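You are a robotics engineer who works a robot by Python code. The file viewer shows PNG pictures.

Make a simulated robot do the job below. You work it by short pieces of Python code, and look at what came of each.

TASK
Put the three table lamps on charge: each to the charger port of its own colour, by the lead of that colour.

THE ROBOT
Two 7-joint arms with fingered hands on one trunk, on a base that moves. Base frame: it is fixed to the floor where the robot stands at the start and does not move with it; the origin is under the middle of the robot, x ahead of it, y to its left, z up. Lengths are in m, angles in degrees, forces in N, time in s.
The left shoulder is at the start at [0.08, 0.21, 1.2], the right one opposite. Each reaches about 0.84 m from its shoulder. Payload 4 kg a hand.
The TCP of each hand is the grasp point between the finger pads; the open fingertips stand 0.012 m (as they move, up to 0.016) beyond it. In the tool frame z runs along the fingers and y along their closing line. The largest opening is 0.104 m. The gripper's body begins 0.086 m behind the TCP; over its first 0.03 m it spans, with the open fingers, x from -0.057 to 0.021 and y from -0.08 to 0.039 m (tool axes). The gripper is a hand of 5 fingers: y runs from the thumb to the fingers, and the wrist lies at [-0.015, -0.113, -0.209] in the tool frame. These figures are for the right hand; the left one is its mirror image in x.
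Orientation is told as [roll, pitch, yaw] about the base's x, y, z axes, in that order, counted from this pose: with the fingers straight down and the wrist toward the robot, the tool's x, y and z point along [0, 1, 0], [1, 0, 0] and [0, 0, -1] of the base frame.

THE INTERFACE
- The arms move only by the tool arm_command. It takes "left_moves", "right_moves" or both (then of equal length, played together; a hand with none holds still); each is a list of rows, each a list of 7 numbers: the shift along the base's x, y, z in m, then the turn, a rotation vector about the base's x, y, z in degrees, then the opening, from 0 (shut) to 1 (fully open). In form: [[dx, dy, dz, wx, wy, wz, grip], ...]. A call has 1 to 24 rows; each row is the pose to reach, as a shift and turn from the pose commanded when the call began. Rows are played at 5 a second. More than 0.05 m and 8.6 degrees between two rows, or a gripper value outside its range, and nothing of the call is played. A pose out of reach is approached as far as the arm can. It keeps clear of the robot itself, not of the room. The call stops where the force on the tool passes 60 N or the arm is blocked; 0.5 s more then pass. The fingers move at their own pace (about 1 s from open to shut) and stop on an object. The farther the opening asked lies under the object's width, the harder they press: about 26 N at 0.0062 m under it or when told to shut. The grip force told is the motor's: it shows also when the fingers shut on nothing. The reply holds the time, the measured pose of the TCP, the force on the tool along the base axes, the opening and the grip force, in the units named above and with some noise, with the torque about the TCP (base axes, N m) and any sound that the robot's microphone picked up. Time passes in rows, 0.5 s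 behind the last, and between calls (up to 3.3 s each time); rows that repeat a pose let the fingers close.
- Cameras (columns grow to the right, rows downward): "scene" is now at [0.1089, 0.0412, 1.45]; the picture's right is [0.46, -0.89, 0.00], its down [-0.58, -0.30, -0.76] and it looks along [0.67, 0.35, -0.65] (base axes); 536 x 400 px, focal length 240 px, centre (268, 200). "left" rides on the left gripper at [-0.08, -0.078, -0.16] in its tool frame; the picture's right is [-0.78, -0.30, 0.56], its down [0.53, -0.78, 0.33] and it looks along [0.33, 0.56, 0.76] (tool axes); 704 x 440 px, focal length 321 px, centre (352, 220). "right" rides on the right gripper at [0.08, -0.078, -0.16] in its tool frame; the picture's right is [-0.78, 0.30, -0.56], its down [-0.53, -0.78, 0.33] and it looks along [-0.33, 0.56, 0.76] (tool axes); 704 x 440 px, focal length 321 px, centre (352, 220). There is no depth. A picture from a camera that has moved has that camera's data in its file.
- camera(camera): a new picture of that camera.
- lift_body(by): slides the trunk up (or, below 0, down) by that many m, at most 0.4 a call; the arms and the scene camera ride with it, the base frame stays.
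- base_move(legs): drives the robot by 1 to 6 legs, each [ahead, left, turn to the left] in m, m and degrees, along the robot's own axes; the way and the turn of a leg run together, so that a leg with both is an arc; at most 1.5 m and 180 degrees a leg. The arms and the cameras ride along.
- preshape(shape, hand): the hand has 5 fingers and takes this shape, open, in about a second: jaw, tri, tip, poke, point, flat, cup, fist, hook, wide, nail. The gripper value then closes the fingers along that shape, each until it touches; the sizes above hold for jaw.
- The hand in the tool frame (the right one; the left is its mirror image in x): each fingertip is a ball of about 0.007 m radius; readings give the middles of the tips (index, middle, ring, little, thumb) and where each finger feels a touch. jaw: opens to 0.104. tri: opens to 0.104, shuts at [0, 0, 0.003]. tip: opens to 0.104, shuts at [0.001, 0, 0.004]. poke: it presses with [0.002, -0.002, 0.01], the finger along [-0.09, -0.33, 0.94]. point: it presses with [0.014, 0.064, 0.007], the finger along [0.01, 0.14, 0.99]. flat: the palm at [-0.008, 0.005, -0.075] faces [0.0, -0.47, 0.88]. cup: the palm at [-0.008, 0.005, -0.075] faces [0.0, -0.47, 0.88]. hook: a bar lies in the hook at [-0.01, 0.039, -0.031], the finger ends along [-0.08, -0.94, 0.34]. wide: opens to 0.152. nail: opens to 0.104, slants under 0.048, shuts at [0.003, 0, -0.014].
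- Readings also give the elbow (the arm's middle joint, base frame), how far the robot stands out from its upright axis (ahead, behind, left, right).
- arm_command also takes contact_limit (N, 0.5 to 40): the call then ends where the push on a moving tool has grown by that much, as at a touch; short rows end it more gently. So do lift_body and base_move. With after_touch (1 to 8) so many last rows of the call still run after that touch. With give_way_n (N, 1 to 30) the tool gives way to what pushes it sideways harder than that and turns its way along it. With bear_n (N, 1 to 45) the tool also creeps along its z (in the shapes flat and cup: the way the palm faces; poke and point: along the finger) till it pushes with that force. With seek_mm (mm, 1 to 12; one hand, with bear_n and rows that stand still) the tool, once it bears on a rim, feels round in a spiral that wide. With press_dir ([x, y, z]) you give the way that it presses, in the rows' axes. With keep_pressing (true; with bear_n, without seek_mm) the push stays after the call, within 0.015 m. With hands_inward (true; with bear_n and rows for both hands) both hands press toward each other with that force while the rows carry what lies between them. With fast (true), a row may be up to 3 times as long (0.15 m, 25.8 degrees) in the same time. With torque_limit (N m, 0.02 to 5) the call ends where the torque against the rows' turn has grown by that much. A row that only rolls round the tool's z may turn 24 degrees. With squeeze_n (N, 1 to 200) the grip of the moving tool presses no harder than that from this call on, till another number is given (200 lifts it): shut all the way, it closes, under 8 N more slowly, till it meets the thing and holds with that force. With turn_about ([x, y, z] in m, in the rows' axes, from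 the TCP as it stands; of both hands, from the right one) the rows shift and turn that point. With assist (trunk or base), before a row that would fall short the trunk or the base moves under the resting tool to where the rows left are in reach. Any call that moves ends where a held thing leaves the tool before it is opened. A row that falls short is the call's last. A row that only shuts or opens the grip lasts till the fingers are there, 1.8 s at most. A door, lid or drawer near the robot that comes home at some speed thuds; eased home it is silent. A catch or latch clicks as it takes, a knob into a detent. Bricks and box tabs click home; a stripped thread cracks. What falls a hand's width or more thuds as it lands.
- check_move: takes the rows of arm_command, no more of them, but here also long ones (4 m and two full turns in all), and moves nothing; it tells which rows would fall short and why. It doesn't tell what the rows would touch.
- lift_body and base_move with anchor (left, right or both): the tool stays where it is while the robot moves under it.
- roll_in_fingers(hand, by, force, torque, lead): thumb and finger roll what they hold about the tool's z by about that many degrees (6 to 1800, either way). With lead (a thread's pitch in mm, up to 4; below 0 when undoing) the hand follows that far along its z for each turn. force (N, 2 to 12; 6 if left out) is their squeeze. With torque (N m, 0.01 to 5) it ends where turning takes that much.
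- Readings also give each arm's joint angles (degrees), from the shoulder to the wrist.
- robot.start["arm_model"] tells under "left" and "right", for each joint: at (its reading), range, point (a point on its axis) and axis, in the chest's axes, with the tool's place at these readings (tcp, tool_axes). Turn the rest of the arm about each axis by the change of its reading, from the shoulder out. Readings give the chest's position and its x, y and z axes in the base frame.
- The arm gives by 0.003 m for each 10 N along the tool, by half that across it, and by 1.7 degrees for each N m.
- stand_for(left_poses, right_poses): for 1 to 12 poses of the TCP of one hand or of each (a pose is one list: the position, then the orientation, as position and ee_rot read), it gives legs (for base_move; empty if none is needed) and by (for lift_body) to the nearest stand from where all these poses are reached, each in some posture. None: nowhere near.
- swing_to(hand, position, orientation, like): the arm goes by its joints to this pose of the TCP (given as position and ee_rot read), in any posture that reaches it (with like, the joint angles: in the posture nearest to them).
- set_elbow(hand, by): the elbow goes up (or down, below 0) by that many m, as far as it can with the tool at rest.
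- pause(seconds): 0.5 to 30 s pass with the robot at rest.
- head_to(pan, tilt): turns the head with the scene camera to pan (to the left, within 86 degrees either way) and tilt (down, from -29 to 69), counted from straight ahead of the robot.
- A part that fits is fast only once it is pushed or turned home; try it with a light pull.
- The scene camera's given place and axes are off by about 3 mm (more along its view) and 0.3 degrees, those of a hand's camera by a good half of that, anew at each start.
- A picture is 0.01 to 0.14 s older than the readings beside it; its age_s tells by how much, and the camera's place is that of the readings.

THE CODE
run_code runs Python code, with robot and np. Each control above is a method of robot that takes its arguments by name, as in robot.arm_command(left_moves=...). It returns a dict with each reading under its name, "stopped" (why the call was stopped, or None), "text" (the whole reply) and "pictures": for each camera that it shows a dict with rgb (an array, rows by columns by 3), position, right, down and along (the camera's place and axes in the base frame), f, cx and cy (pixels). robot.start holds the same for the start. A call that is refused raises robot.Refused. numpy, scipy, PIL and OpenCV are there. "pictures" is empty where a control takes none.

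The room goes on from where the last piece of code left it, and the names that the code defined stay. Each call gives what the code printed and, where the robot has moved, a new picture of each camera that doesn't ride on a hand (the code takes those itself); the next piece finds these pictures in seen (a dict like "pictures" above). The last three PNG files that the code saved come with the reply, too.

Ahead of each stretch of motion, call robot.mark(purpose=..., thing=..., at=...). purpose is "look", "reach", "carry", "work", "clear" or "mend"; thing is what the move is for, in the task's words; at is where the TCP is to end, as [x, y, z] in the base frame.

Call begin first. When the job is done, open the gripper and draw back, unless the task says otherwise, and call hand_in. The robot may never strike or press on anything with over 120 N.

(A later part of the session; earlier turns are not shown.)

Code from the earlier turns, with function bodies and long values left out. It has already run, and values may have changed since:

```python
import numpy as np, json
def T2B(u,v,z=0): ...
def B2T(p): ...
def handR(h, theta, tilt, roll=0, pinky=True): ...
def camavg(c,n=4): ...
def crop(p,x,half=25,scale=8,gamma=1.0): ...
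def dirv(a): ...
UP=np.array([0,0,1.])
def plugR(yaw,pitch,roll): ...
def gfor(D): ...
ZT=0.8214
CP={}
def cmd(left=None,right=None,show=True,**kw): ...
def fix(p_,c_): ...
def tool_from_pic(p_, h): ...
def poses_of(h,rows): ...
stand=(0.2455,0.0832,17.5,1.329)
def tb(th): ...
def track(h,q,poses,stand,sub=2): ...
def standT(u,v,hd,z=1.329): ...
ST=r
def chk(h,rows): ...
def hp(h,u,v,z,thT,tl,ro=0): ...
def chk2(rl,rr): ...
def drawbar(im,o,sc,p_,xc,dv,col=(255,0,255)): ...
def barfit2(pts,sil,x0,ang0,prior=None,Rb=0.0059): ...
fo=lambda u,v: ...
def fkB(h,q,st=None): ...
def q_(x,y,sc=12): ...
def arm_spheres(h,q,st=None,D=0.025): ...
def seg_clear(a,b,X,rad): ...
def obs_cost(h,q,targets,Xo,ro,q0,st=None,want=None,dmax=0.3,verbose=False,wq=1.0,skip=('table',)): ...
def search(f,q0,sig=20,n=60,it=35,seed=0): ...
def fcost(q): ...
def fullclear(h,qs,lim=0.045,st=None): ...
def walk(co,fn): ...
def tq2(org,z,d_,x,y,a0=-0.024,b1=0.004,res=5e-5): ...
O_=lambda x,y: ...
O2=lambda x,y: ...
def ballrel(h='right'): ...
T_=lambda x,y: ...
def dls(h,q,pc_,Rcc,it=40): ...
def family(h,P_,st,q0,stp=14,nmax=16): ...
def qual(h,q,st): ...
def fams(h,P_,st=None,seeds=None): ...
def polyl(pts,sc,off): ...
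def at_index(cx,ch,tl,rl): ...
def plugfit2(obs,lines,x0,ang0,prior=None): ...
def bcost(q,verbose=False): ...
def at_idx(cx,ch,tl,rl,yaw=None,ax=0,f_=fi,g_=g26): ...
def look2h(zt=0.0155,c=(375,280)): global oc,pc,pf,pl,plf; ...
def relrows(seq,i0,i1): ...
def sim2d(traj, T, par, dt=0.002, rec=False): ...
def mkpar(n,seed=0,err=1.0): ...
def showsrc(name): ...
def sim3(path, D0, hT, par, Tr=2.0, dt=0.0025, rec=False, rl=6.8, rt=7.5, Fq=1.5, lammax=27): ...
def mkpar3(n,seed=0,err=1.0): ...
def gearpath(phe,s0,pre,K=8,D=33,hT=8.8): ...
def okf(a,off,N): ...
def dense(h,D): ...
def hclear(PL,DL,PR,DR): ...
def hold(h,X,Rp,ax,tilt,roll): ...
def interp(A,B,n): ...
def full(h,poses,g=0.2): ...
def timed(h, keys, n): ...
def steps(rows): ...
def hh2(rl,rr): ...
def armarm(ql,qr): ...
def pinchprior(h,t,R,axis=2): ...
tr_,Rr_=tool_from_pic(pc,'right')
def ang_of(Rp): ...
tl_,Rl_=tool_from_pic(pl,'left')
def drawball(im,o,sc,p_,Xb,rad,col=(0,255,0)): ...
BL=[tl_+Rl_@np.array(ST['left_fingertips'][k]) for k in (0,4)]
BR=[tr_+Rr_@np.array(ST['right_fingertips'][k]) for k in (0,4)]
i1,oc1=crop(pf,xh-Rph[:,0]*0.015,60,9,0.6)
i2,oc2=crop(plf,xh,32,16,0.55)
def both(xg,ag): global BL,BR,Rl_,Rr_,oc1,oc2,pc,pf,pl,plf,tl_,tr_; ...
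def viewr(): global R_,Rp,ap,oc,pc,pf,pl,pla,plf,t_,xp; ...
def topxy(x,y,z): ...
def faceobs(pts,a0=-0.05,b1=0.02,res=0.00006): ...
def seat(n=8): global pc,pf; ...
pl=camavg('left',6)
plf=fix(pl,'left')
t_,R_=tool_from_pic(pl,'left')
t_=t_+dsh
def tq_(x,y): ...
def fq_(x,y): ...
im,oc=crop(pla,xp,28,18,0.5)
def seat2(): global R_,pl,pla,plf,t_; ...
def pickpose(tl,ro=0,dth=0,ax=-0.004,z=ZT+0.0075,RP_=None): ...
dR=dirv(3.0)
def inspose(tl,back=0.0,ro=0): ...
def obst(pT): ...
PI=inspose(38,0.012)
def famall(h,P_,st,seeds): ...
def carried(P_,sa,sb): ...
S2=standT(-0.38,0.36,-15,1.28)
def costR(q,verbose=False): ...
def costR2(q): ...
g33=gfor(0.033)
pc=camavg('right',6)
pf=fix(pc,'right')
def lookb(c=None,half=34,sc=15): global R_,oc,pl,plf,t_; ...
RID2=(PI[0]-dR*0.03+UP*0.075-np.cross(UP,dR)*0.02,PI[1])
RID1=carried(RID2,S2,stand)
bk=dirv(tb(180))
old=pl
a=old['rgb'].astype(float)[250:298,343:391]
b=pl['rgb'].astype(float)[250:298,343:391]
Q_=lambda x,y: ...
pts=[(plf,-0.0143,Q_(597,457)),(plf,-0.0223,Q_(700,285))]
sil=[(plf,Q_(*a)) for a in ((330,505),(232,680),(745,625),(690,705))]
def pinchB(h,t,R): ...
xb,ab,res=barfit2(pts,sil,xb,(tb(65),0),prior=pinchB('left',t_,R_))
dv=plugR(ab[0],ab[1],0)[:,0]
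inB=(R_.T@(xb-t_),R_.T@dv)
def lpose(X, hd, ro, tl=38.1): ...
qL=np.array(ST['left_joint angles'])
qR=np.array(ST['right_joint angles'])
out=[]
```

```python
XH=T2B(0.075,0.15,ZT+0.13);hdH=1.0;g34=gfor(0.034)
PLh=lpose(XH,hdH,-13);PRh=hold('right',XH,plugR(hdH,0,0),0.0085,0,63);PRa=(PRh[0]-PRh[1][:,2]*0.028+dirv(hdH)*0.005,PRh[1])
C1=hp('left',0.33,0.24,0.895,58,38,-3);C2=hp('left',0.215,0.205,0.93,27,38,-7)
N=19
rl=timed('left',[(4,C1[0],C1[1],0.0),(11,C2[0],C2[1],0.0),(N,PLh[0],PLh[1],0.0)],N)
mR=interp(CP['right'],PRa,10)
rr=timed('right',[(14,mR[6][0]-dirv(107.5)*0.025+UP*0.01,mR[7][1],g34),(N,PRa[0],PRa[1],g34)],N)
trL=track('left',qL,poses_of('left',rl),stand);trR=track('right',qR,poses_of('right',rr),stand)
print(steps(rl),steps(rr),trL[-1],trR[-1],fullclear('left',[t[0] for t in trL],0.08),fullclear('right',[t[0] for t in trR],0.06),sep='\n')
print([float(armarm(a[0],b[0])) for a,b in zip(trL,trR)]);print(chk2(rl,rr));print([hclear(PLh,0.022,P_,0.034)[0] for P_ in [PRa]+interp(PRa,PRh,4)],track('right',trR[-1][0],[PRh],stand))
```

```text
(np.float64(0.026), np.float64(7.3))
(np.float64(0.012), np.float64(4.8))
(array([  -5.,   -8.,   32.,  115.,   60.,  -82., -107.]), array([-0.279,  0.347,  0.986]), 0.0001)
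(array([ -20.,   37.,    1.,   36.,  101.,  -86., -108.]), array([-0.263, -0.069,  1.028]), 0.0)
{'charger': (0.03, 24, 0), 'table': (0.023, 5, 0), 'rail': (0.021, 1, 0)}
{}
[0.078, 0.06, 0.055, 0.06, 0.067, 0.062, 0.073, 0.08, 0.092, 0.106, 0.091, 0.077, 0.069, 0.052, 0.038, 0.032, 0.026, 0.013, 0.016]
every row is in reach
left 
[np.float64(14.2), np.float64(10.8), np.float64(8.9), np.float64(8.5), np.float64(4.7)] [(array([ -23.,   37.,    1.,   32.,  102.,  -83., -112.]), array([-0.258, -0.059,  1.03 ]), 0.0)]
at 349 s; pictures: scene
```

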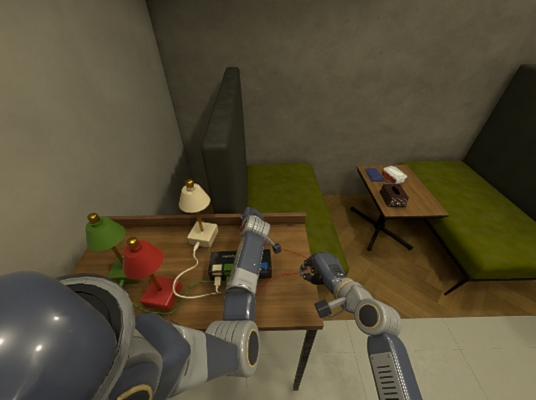

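```python
old=pl
r=cmd(left=[[0]*6+[0.0]]*4,squeeze_n=3)
lookb(c=(367,274),half=24,sc=22)
def cent(p_,box=(335,245,400,300)):
    a=p_['rgb'].astype(float)[box[1]:box[3],box[0]:box[2]];m=np.clip((a[...,0]-1.55*a[...,1])/12,0,1);yy,xx=np.mgrid[:m.shape[0],:m.shape[1]];m[:,48:]=0
    return (m*xx).sum()/m.sum(),(m*yy).sum()/m.sum(),m.sum()
print(cent(old),cent(pl))
```

```text
t 349.5 stopped: None {}
  left [0.9405, 0.2722, 0.8488] [38.1, -2.9, -9.4] F [0.3, 0.7, -0.5] T [-0.03, -0.02, 0.01] w 0.0044 gf 3.5
     q [-7.1, 31.8, 32.2, 58.7, -42.2, -37.6, -17.2] elbowT [-0.116  0.232  1.019] tips [-0.0012, 0.011, 0.0042] [0.0011, -0.0107, 0.0029]
   >> left_mean force: [-0.33, 0.11, -0.15]
   >> left_touch: [[-0.002, 0.0061, 0.0055], -, -, -, [-0.0003, -0.0046, 0.0044]]
   >> right_mean force: [0.06, 0.05, -0.23]
   >> left joints allow a turn about the tool's z of: [80.0, -70.0]
(343, 250)
  ball along/left/up -6.0 -11.0 2.7
  ball along/left/up -5.2 10.8 4.0
(np.float64(28.44222252125227), np.float64(25.873024695330646), np.float64(712.1791666666666)) (np.float64(28.395701709865413), np.float64(25.957536300366943), np.float64(714.2375))
at 350 s; pictures: scene, b.png, a.png
```

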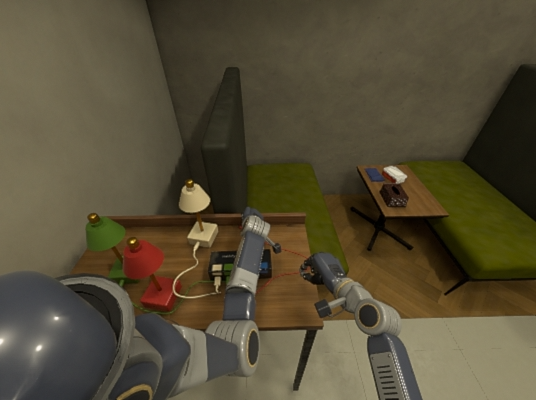

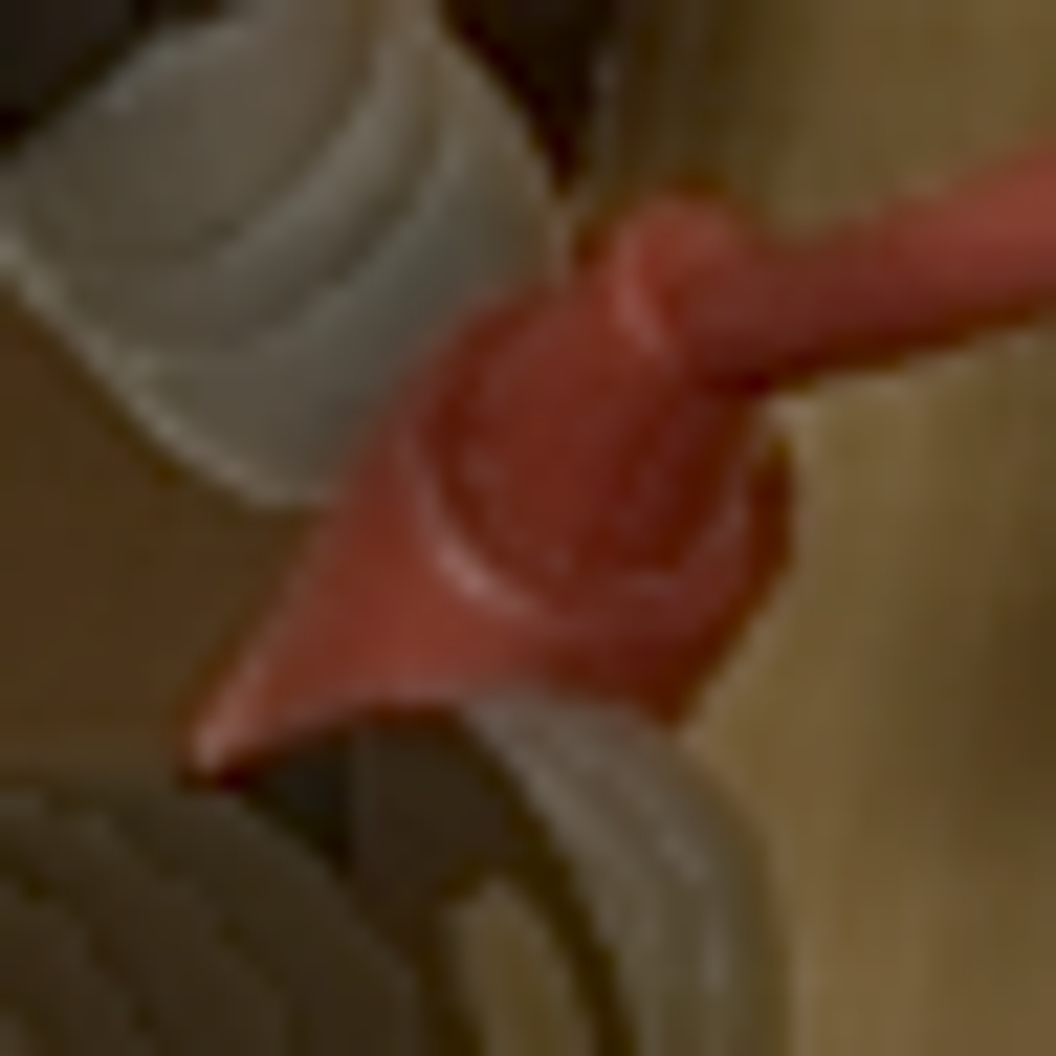

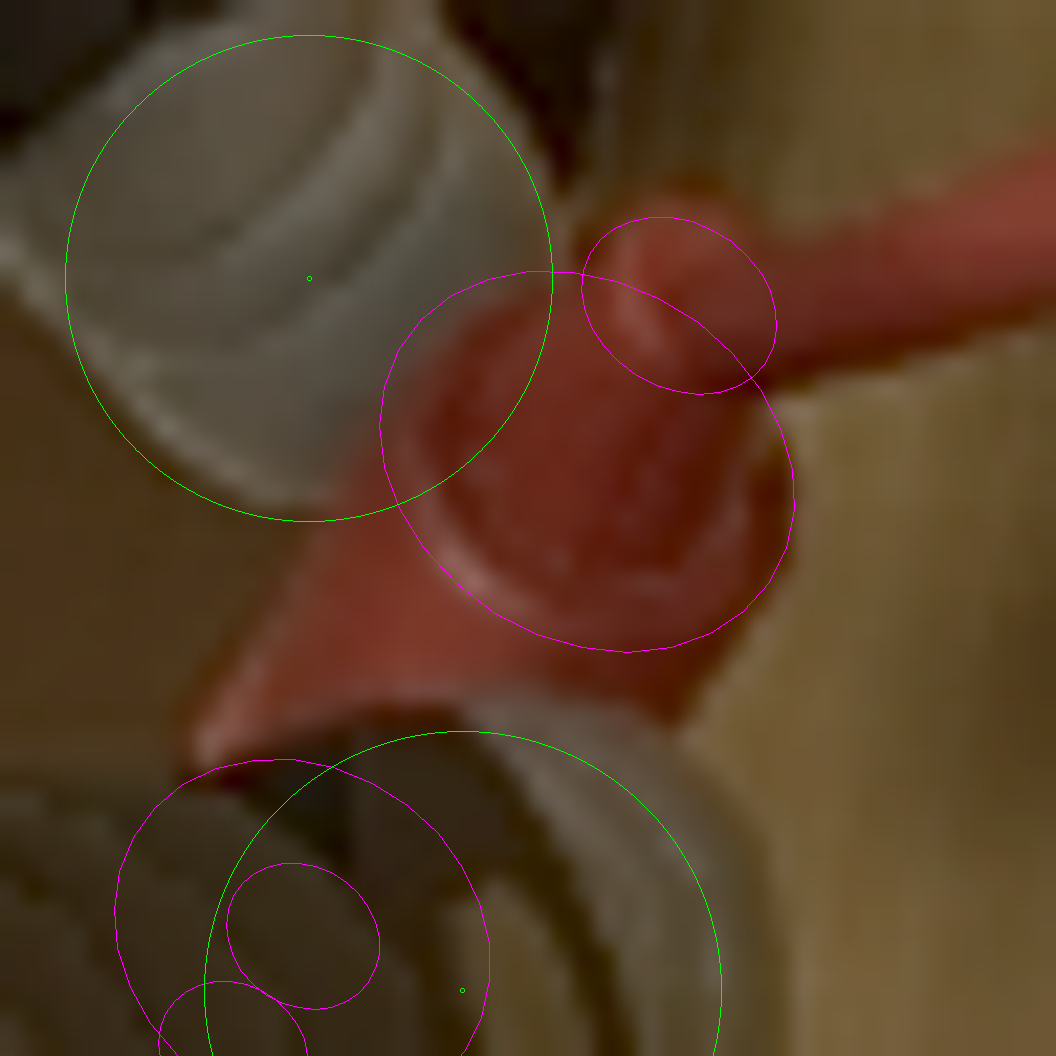

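```python
robot.mark(purpose='carry',thing='red lead, round plug (to the right hand, for a better grip)',at=list(map(float,PLh[0])))
r=cmd(left=rl,right=rr)
def bothb(xg=None,dg=None,own='left'):
    global pc,pf,pl,plf,tr_,Rr_,tl_,Rl_,BL,BR,oc1,oc2,xb,dv
    pc=camavg('right',6);pf=fix(pc,'right');pl=camavg('left',6);plf=fix(pl,'left');tr_,Rr_=tool_from_pic(pc,'right');tl_,Rl_=tool_from_pic(pl,'left')
    t,R=(tl_,Rl_) if own=='left' else (tr_,Rr_);ib=inB if own=='left' else inBR
    xb,dv=t+R@ib[0],R@ib[1]
    BL=[tl_+Rl_@np.array(ST['left_fingertips'][k]) for k in (0,4)];BR=[tr_+Rr_@np.array(ST['right_fingertips'][k]) for k in (0,4)]
    i1,oc1=crop(pf,xb,40,13,0.6);i2,oc2=crop(plf,xb,32,16,0.55);print(oc1,oc2)
    drawbar(i1,oc1,13,pf,xb,dv);drawbar(i2,oc2,16,plf,xb,dv)
    for b_ in BL+BR: drawball(i1,oc1,13,pf,b_,0.007);drawball(i2,oc2,16,plf,b_,0.007)
    i1.save('a.png');i2.save('b.png')
    for nm,B_,R in (('L',BL,Rl_),('R',BR,Rr_)):
        y=R[:,1]-dv*(R[:,1]@dv);y/=np.linalg.norm(y);n=np.cross(dv,y);n*=np.sign(n@R[:,2])
        print(nm,'along/closing/beyond',[(np.array([dv,y,n])@(b_-xb)*1e3).round(1).tolist() for b_ in B_])
bothb()
```

```text
t 354.2 stopped: None {}
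  left [0.7012, 0.1061, 0.9581] [38.2, -13.3, -89.2] F [-0.1, -0.5, 0.0] T [0.0, 0.02, 0.03] w 0.0044 gf 2.8
     q [-2.7, -7.8, 30.7, 115.6, 61.3, -82.8, -107.4] elbowT [-0.28   0.343  0.987] tips [-0.0012, 0.011, 0.0042] [0.0008, -0.0098, 0.003]
  right [0.7218, 0.0753, 0.9671] [0.4, -62.7, 90.5] F [-0.8, -0.4, -0.2] T [-0.02, 0.0, 0.03] w 0.0192 gf 0.1
     q [-20.4, 36.2, 1.1, 37.5, 101.0, -85.2, -107.4] elbowT [-0.265 -0.07   1.027] tips [0.002, 0.0158, 0.0039] [-0.0001, -0.0173, 0.0032]
   >> left_touch: [[-0.0021, 0.0063, 0.0062], -, -, -, [0.0, -0.0056, 0.0051]]
   >> left joints allow a turn about the tool's z of: [50.0, -70.0]
   >> right joints allow a turn about the tool's z of: [270.0, -40.0]
(264, 240) (332, 250)
L along/closing/beyond [[-5.9, 10.9, -2.6], [-5.2, -9.9, -4.8]]
R along/closing/beyond [[11.9, 16.5, -28.3], [14.3, -16.6, -29.0]]
at 354 s; pictures: scene, a.png, b.png
```

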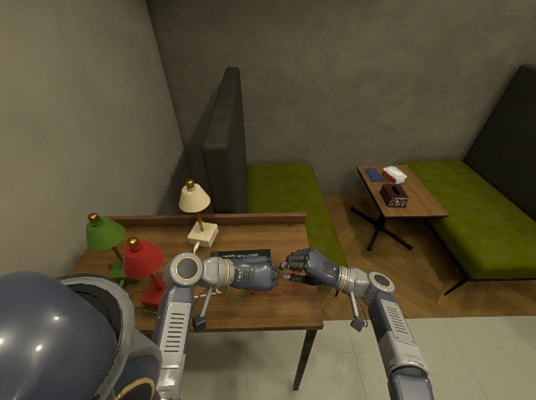

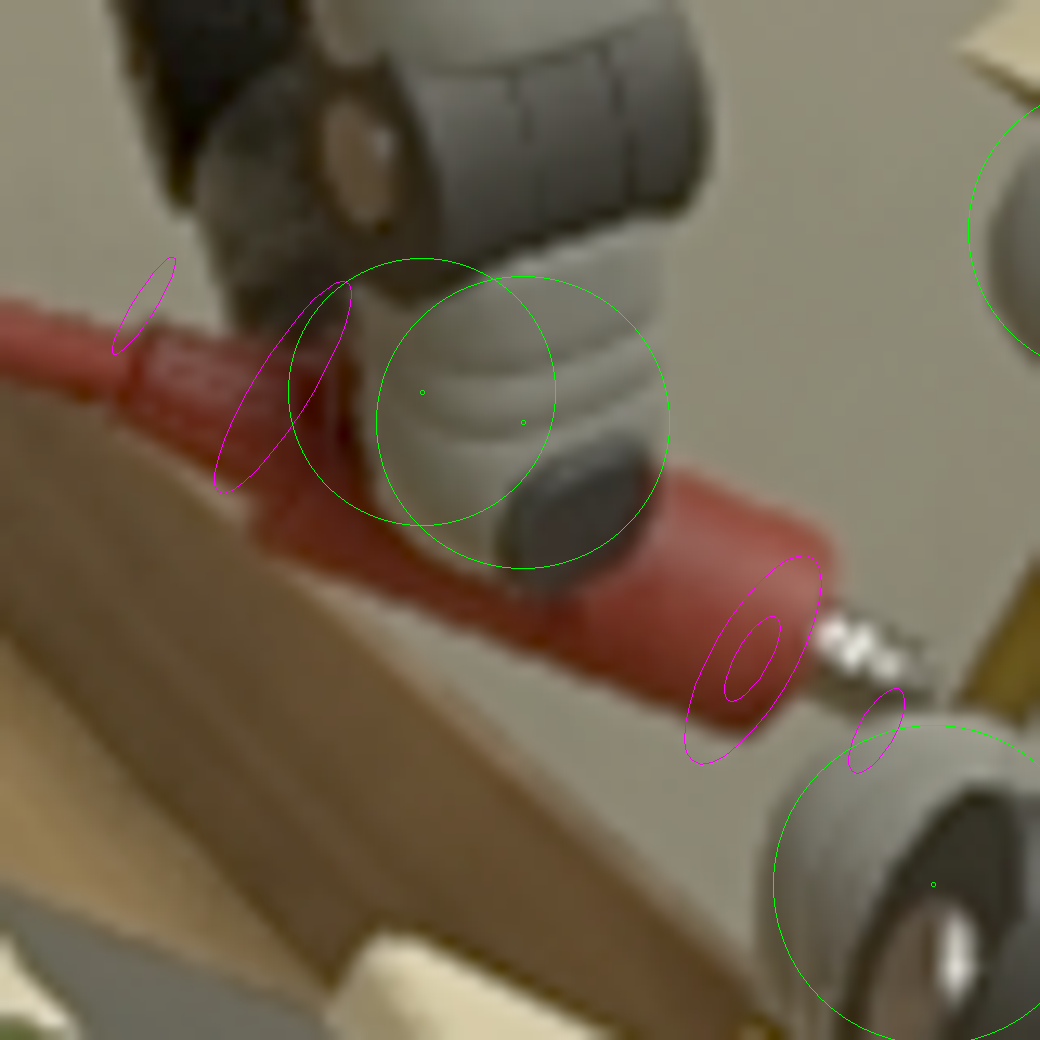

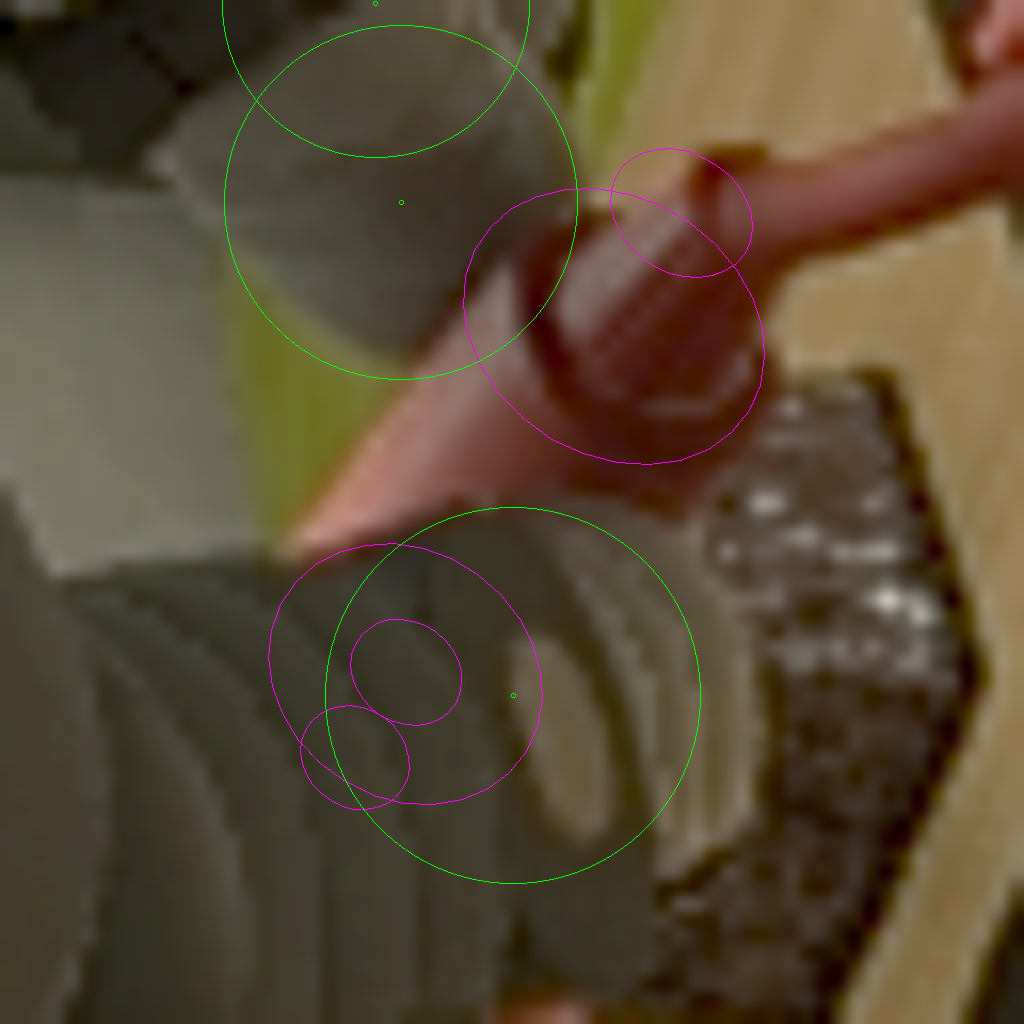

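```python
A_=lambda x,y:(oc1[0]+x/13,oc1[1]+y/13);B_=lambda x,y:(oc2[0]+x/16,oc2[1]+y/16)
pts=[(pf,0.0143,A_(793,636)),(pf,0.0226,A_(920,693)),(pf,-0.0223,A_(135,374)),(plf,-0.0143,B_(640,335)),(plf,-0.0223,B_(748,208))]
sil=[(pf,A_(*a)) for a in ((690,470),(800,515),(300,570),(500,645),(700,722))]+[(plf,B_(*a)) for a in ((440,345),(340,470),(757,425),(702,500))]
xb,ab,res=barfit2(pts,sil,xb,(hdH,5));dv=plugR(ab[0],ab[1],0)[:,0];print(B2T(xb).round(4),ab,res)
inB=(Rl_.T@(xb-tl_),Rl_.T@dv)
i1,oc1=crop(pf,(304,280),40,13,0.6);i2,oc2=crop(plf,(364,282),32,16,0.55);drawbar(i1,oc1,13,pf,xb,dv).save('a.png');drawbar(i2,oc2,16,plf,xb,dv).save('b.png')
def relb(B_,R):
    y=R[:,1]-dv*(R[:,1]@dv);y/=np.linalg.norm(y);n=np.cross(dv,y);n*=np.sign(n@R[:,2]);return [(np.array([dv,y,n])@(b_-xb)*1e3).round(1).tolist() for b_ in B_]
print(relb(BL,Rl_),relb(BR,Rr_))
```

```text
[0.0761 0.1497 0.9509] [2.26045233 6.9573516 ] [-0.4 -0.1  0.3 -0.3  0.3 -0.1  0.4 -0.6 -0.6  0.3 -0.2 -0.1 -0.1 -0.3 -0.4 -0.3 -0.  -0.6 -0.2]
[[-6.7, 10.5, -3.5], [-5.6, -10.3, -5.6]] [[13.5, 14.9, -27.7], [11.7, -18.2, -28.3]]
at 354 s; pictures: a.png, b.png
```

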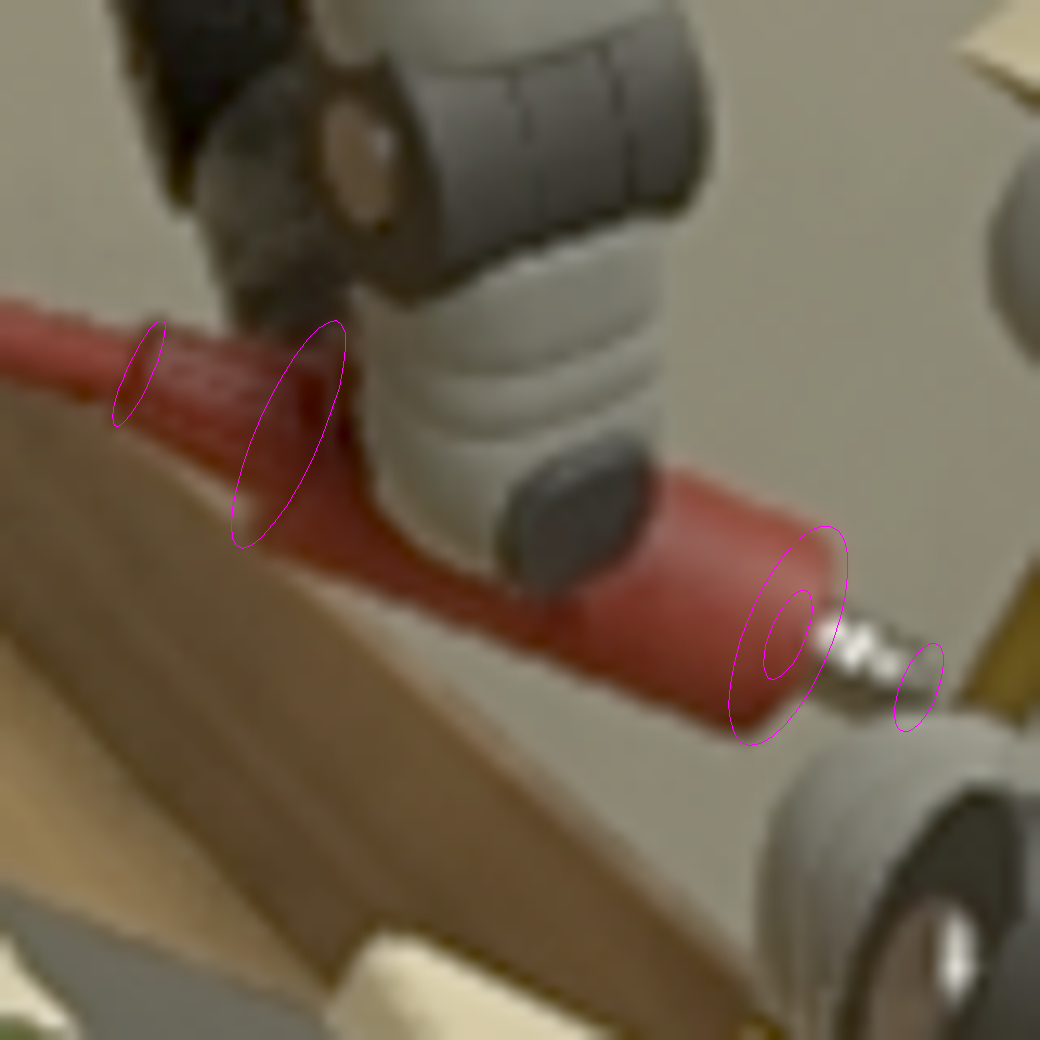

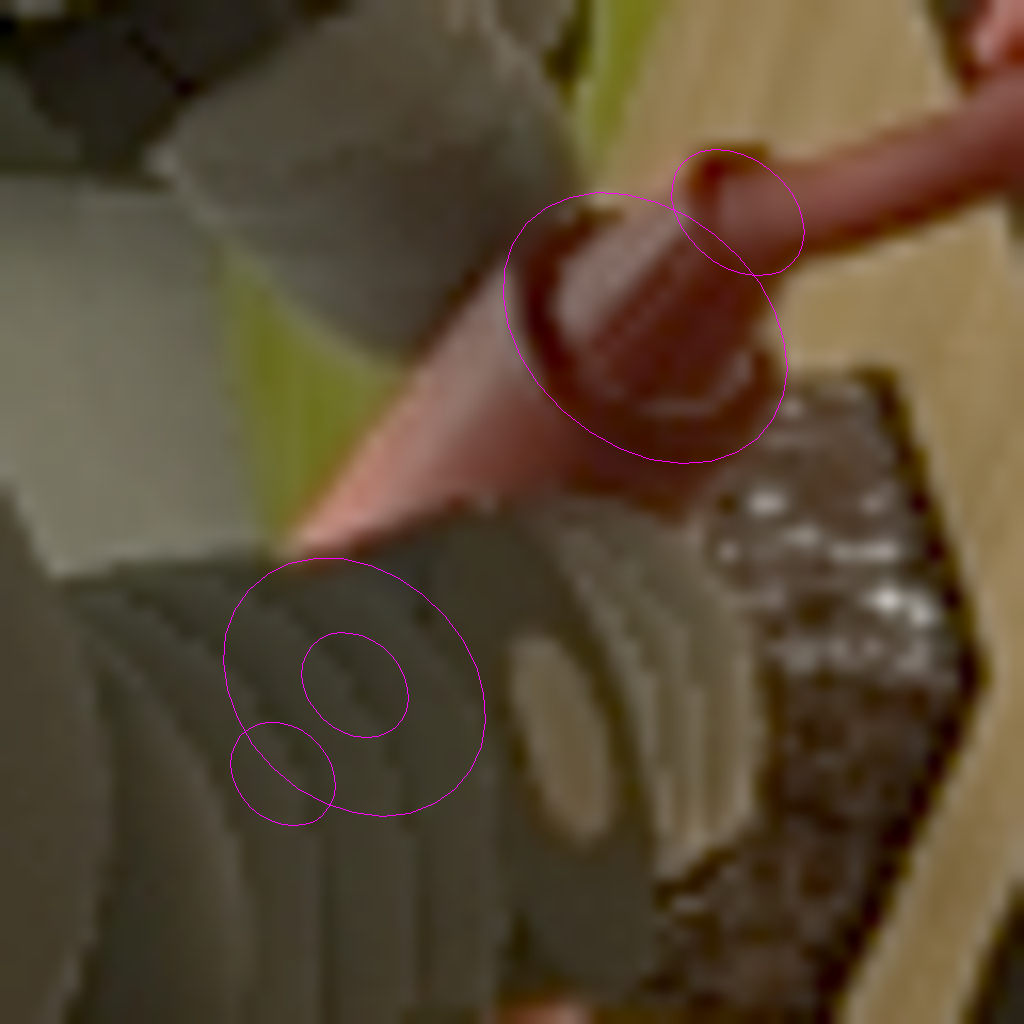

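```python
PRh=hold('right',xb,plugR(ab[0],ab[1],0),0.0078,2,63);PRh=(PRh[0]+PRh[1][:,2]*0.0003+PRh[1][:,1]*0.0004,PRh[1])
CP['right']=(tr_.copy(),CP['right'][1]);g31=gfor(0.032)
rr=timed('right',[(5,PRh[0],PRh[1],g34)],5);rr+=[rr[-1][:6]+[0.0]]
print([hclear((tl_,Rl_),0.021,P_,0.034)[0] for P_ in poses_of('right',rr)],hclear((tl_,Rl_),0.021,PRh,0.023),track('right',ST['right_joint angles'],poses_of('right',rr),stand)[-1]);c_=chk('right',rr);print(c_)
if c_.startswith('every'):
    robot.mark(purpose='reach',thing='red lead, round plug (right hand holds it)',at=list(map(float,PRh[0])))
    r=cmd(right=rr,squeeze_n=6);bothb()
```

```text
[np.float64(13.5), np.float64(10.2), np.float64(6.9), np.float64(3.0), np.float64(2.0), np.float64(2.0)] (np.float64(2.1), 'ttip', 'itip') (array([ -24.,   37.,    1.,   34.,  102.,  -84., -119.]), array([-0.26 , -0.059,  1.029]), 0.0)
every row is in reach
t 356.8 stopped: None {}
  right [0.7167, 0.0986, 0.9547] [-16.6, -62.2, 105.0] F [0.1, 0.5, 0.1] T [0.04, 0.01, -0.02] w 0.008 gf 5.5
     q [-23.8, 36.2, 1.6, 35.3, 101.9, -83.6, -118.0] elbowT [-0.266 -0.06   1.027] tips [0.0022, 0.0108, 0.0038] [0.0001, -0.012, 0.0038]
   >> left_touch: [[-0.0016, 0.0067, 0.0056], -, -, -, [0.0, -0.0054, 0.0057]]
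   >> right_touch: [[0.0008, 0.0051, 0.004], -, -, -, [-0.0001, -0.0063, 0.0032]]
   >> right joints allow a turn about the tool's z of: [70.0, -60.0]
(291, 238) (331, 250)
L along/closing/beyond [[-6.7, 10.5, -3.5], [-5.6, -10.3, -5.6]]
R along/closing/beyond [[6.3, 12.6, -1.8], [8.3, -10.2, -1.9]]
at 357 s; pictures: scene, a.png, b.png
```

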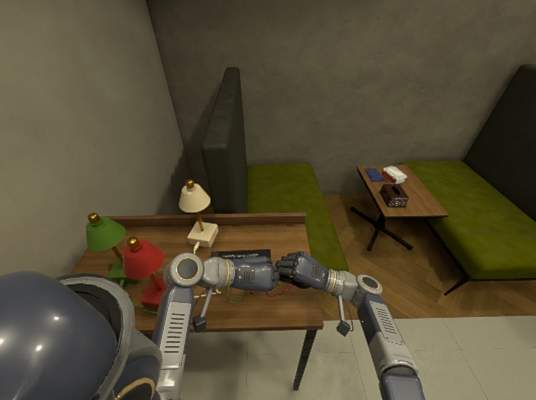

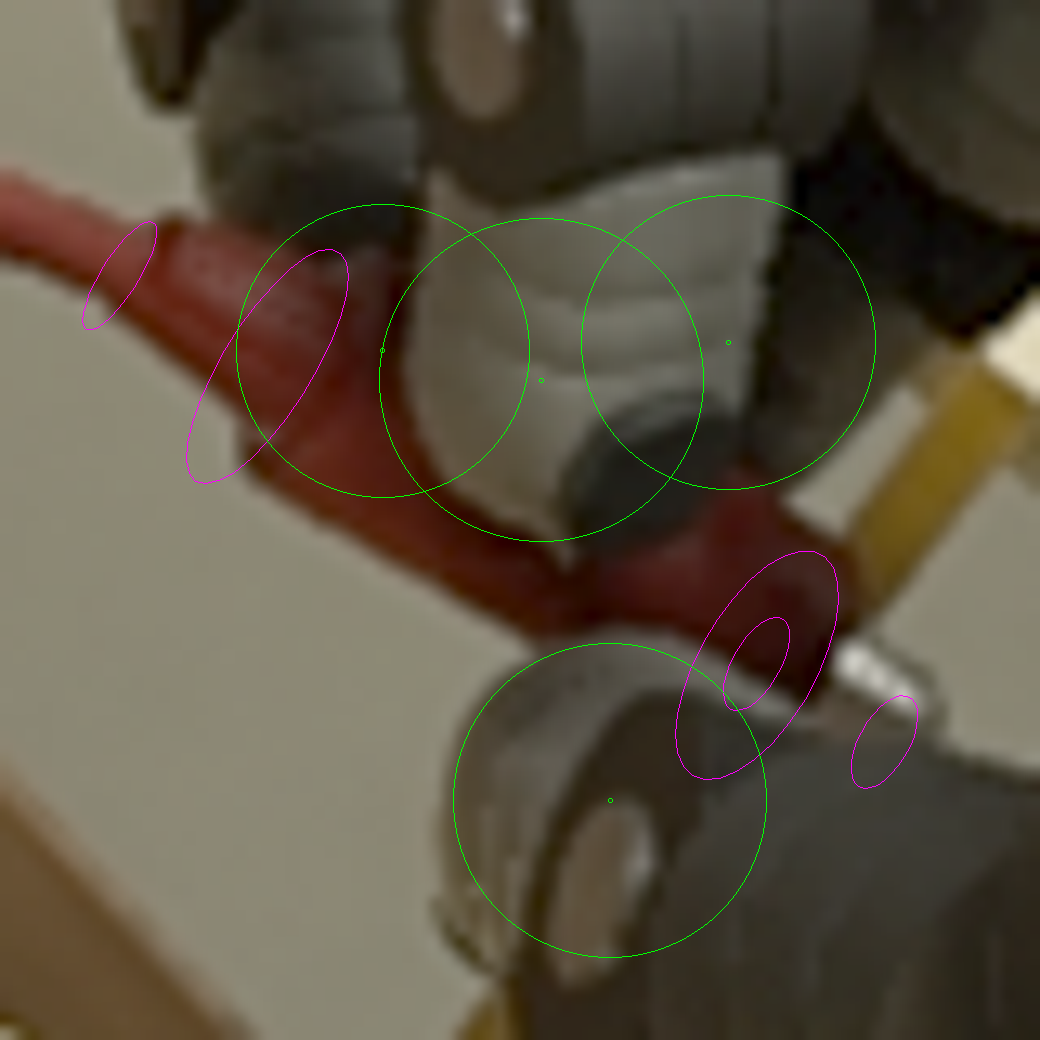

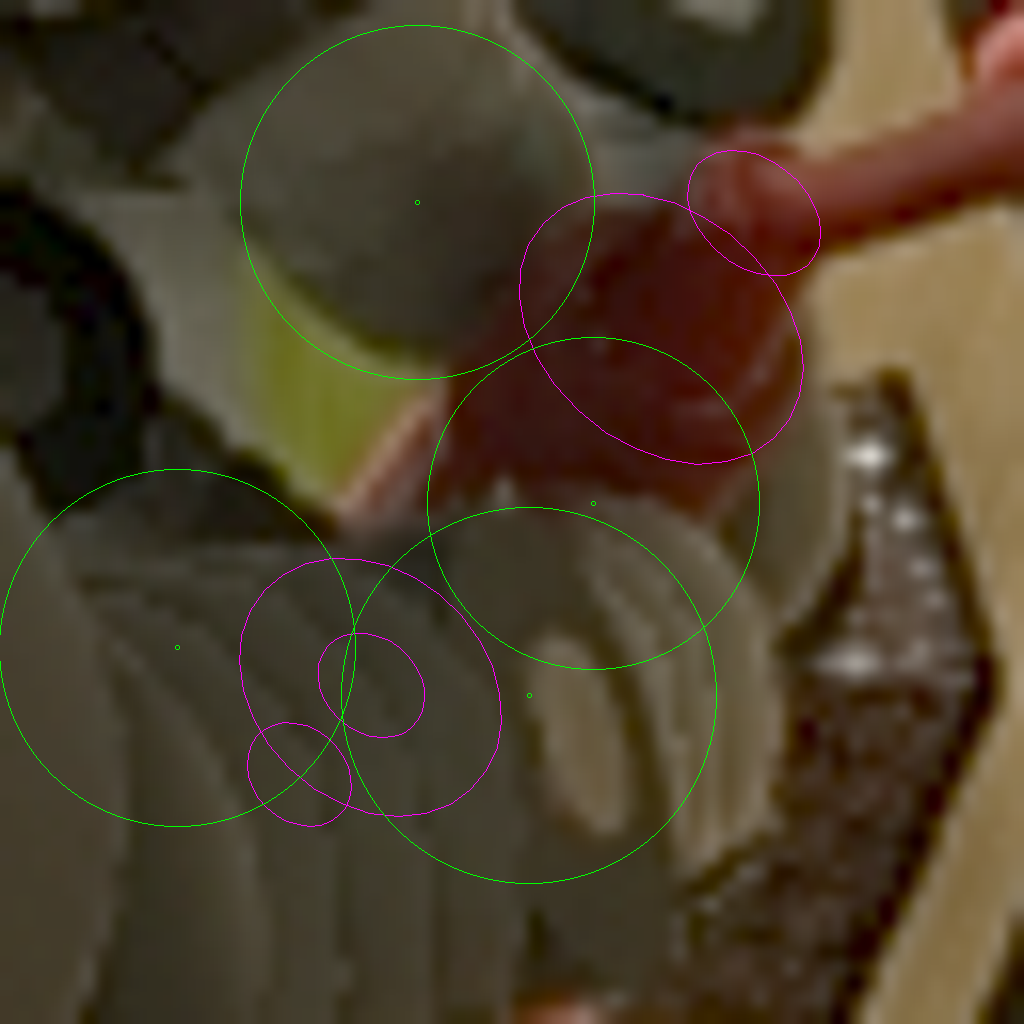

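```python
A_=lambda x,y:(oc1[0]+x/13,oc1[1]+y/13)
pts=[(pf,0.0143,A_(806,655)),(pf,0.0226,A_(925,708)),(pf,-0.0223,A_(150,268))];sil=[(pf,A_(*a)) for a in ((272,488),(500,622),(800,510),(850,545))]
def pinchR(x,dv):
    m=(BR[0]+BR[1])/2;y=(BR[0]-BR[1])/np.linalg.norm(BR[0]-BR[1]);n=np.cross(dv,y)
    return np.r_[((x[:3]-m)@y-0.0003)*1200,(x[:3]-m)@n*1500,(x[3]-ab[0])*0.15]
xb,ab2,res=barfit2(pts,sil,xb,ab,prior=pinchR);dv=plugR(ab2[0],ab2[1],0)[:,0];print(B2T(xb).round(4),ab2,res,relb(BR,Rr_))
inBR=(Rr_.T@(xb-tr_),Rr_.T@dv)
xL=tl_+Rl_@inB[0];xm=(xb+xL)/2;print((xb-xL)*1e3)
Rb_=plugR(ab2[0],ab2[1],-10);PL2=hold('left',xL+Rl_[:,1]*0.0005,Rb_,-0.0052,56,0)
CP['left']=(tl_.copy(),CP['left'][1])
rl=[[0]*6+[g33]]+timed('left',[(5,PL2[0],PL2[1],g33)],5)
for w in rl: w[6]=g33
print([hclear(P_,0.033,(tr_,Rr_),0.023) for P_ in poses_of('left',rl)],hclear(PL2,0.023,(tr_,Rr_),0.023),track('left',ST['left_joint angles'],poses_of('left',rl),stand)[-1],steps(rl),chk('left',rl))
```

```text
[0.0755 0.1486 0.9519] [2.67957599 7.84648016] [-0.9 -0.7  0.2  1.3  0.3 -0.  -0.4 -0.2 -0.6 -0.9 -0.2 -0.2  0.1] [[5.8, 11.8, -0.1], [7.4, -11.1, -0.1]]
[ 0.52175811 -1.2158572   1.50264724]
[(np.float64(4.7), 'itip', 'ttip-tIP'), (np.float64(4.2), 'itip', 'ttip-tIP'), (np.float64(3.1), 'itip', 'ttip-tIP'), (np.float64(1.7), 'itip', 'ttip-tIP'), (np.float64(0.6), 'itip', 'ttip-tIP'), (np.float64(0.1), 'itip', 'ttip-tIP')] (np.float64(0.0), 'itip', 'ttip-tIP') (array([  -1.,  -27.,   19.,  115.,   81.,  -48., -145.]), array([-0.364,  0.393,  1.023]), 0.0) (np.float64(0.002), np.float64(7.7)) every row is in reach
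at 357 s; pictures: scene
```

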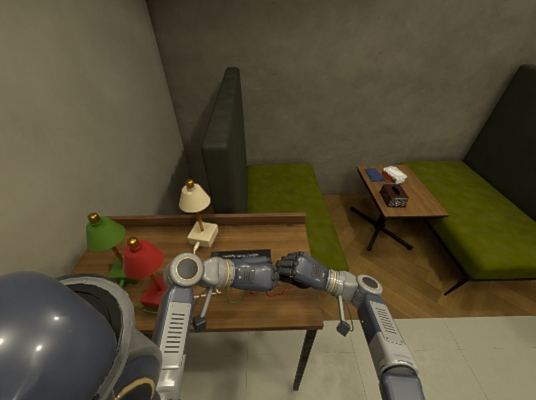

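```python
qL=np.array(ST['left_joint angles'])
for tl,ro,ax in ((54,-10,-0.0052),(54,-20,-0.0058),(50,-20,-0.0058),(54,-26,-0.0058)):
    PL2=hold('left',xL+Rl_[:,1]*0.0005,plugR(ab2[0],ab2[1],ro),ax,tl,0)
    q=track('left',qL,interp(CP['left'],PL2,5),stand)[-1][0];print(tl,ro,hclear(PL2,0.033,(tr_,Rr_),0.023),hclear(PL2,0.024,(tr_,Rr_),0.023),q)
    for S2 in (standT(-0.38,0.36,-15,1.28),standT(-0.40,0.40,-14,1.28),standT(-0.41,0.44,-14,1.28)):
        PI=inspose(tl,0.012);RID2=(PI[0]-dR*0.03+UP*0.075-np.cross(UP,dR)*0.02,PI[1]);RID1=carried(RID2,S2,stand)
        trC=track('left',q,interp(PL2,RID1,6),stand);trI=track('left',trC[-1][0],interp(RID2,PI,5)+[inspose(tl,-0.006)],S2)
        print('    ',B2T(RID1[0]).round(3),trC[-1][0],trI[-1],fullclear('left',[t[0] for t in trI],0.05,S2))
```

```text
54 -10 (np.float64(0.1), 'itip', 'ttip-tIP') (np.float64(-0.0), 'itip', 'ttip-tIP') [  -1.  -26.   19.  115.   78.  -49. -140.]
     [-0.008  0.214  0.922] [  -3.  -37.   32.  120.   79.  -69. -147.] (array([  -7.,  -24.,   34.,  100.,   77.,  -67., -155.]), array([-0.383,  0.583,  1.013]), 0.0) {'red base': (0.003, 0, 5), 'table': (0.014, 5, 5), 'red stem': (0.041, 0, 5)}
     [0.002 0.163 0.922] [  -6.  -32.   24.  120.   70.  -62. -140.] (array([  -8.,  -20.,   27.,  100.,   71.,  -61., -150.]), array([-0.388,  0.621,  1.005]), 0.0) {'red base': (0.002, 0, 5), 'table': (0.017, 5, 5), 'red stem': (0.039, 0, 5)}
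     [0.002 0.122 0.922] [  -7.  -29.   15.  120.   61.  -56. -133.] (array([  -8.,  -18.,   19.,   99.,   67.,  -55., -145.]), array([-0.389,  0.659,  1.001]), 0.0) {'red base': (0.005, 5, 5), 'table': (0.012, 5, 5), 'red stem': (0.043, 5, 5)}
54 -20 (np.float64(2.6), 'itip', 'ttip-tIP') (np.float64(1.8), 'itip', 'ttip-tIP') [   2.  -25.   21.  110.   91.  -55. -146.]
     [-0.008  0.214  0.922] [  -2.  -36.   31.  120.   79.  -69. -147.] (array([  -6.,  -24.,   34.,  100.,   77.,  -68., -156.]), array([-0.382,  0.58 ,  1.013]), 0.0) {'red base': (0.005, 5, 5), 'table': (0.015, 5, 5), 'red stem': (0.044, 0, 5)}
     [0.002 0.163 0.922] [  -5.  -32.   23.  120.   70.  -63. -140.] (array([  -7.,  -20.,   26.,  100.,   71.,  -62., -150.]), array([-0.388,  0.618,  1.004]), 0.0) {'red base': (0.005, 5, 5), 'table': (0.016, 5, 5), 'red stem': (0.043, 5, 5)}
     [0.002 0.122 0.922] [  -7.  -29.   15.  120.   61.  -56. -133.] (array([  -8.,  -18.,   19.,   99.,   67.,  -55., -145.]), array([-0.389,  0.659,  1.001]), 0.0) {'red base': (0.005, 5, 5), 'table': (0.012, 5, 5), 'red stem': (0.043, 5, 5)}
50 -20 (np.float64(2.6), 'itip', 'ttip-tIP') (np.float64(1.8), 'itip', 'ttip-tIP') [   1.  -23.   23.  111.   86.  -59. -139.]
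     [-0.008  0.213  0.923] [  -2.  -34.   32.  121.   74.  -73. -141.] (array([  -6.,  -22.,   34.,  101.,   72.,  -71., -149.]), array([-0.374,  0.576,  1.008]), 0.0) {'red base': (0.006, 5, 5), 'table': (0.012, 5, 5), 'red stem': (0.044, 5, 5)}
     [0.002 0.163 0.923] [  -5.  -29.   24.  121.   65.  -67. -133.] (array([  -7.,  -18.,   26.,  101.,   66.,  -65., -144.]), array([-0.379,  0.615,  1.   ]), 0.0) {'red base': (0.004, 5, 5), 'table': (0.015, 5, 4), 'red stem': (0.042, 5, 5)}
     [0.002 0.122 0.923] [  -8.  -26.   16.  121.   57.  -61. -126.] (array([  -8.,  -16.,   20.,  100.,   62.,  -59., -138.]), array([-0.38 ,  0.656,  0.997]), 0.0) {'red base': (0.005, 0, 5), 'table': (0.013, 5, 5), 'red stem': (0.043, 0, 5)}
54 -26 (np.float64(3.9), 'itip', 'ttip-tIP') (np.float64(2.7), 'itip', 'ttip-tIP') [   4.  -24.   21.  106.   98.  -59. -148.]
     [-0.008  0.214  0.922] [  -1.  -36.   31.  120.   78.  -70. -147.] (array([  -5.,  -23.,   33.,  100.,   76.,  -69., -156.]), array([-0.382,  0.577,  1.012]), 0.0) {'red base': (0.002, 5, 5), 'table': (0.016, 5, 5), 'red stem': (0.04, 5, 5)}
     [0.002 0.163 0.922] [  -4.  -31.   23.  120.   70.  -63. -140.] (array([  -6.,  -20.,   26.,  100.,   71.,  -62., -150.]), array([-0.388,  0.617,  1.004]), 0.0) {'red base': (0.005, 0, 5), 'table': (0.016, 5, 5), 'red stem': (0.042, 0, 5)}
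     [0.002 0.122 0.922] [  -6.  -29.   15.  120.   61.  -57. -133.] (array([  -7.,  -18.,   18.,   99.,   67.,  -56., -145.]), array([-0.389,  0.657,  1.   ]), 0.0) {'red base': (0.008, 5, 5), 'table': (0.012, 5, 5), 'red stem': (0.045, 5, 5)}
at 357 s; pictures: none, as the robot has not moved
```

```python
PL2=hold('left',xL+Rl_[:,1]*0.0005+(xb-xL)*0.3,plugR(ab2[0],ab2[1],-22),-0.0056,52,0)
rl=[[0]*6+[g33]]+timed('left',[(5,PL2[0],PL2[1],g33)],5)
for w in rl: w[6]=g33
print([hclear(P_,0.033,(tr_,Rr_),0.023)[0] for P_ in poses_of('left',rl)],steps(rl))
robot.mark(purpose='reach',thing='red lead, round plug (grip on its middle)',at=list(map(float,PL2[0])))
r=cmd(left=rl);bothb(own='right')
```

```text
[np.float64(4.7), np.float64(4.5), np.float64(4.0), np.float64(3.5), np.float64(3.1), np.float64(2.9)] (np.float64(0.002), np.float64(7.0))
t 359.3 stopped: None {}
  left [0.7006, 0.1023, 0.9515] [60.4, -21.7, -90.6] F [0.6, 0.6, 0.1] T [-0.01, 0.03, 0.02] w 0.0155 gf 0.0
     q [0.6, -24.1, 23.4, 109.4, 91.5, -57.6, -143.1] elbowT [-0.353  0.381  1.015] tips [-0.0008, 0.0158, 0.005] [-0.0006, -0.0169, 0.0031]
   >> right_touch: [[0.0012, 0.0049, 0.0033], -, -, -, [0.001, -0.0057, 0.003]]
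   >> left joints allow a turn about the tool's z of: [110.0, -50.0]
(294, 237) (327, 251)
L along/closing/beyond [[-4.5, 15.9, 2.2], [-5.9, -16.8, 0.9]]
R along/closing/beyond [[7.1, 10.8, 1.0], [7.4, -11.1, -0.1]]
at 359 s; pictures: scene, a.png, b.png
```

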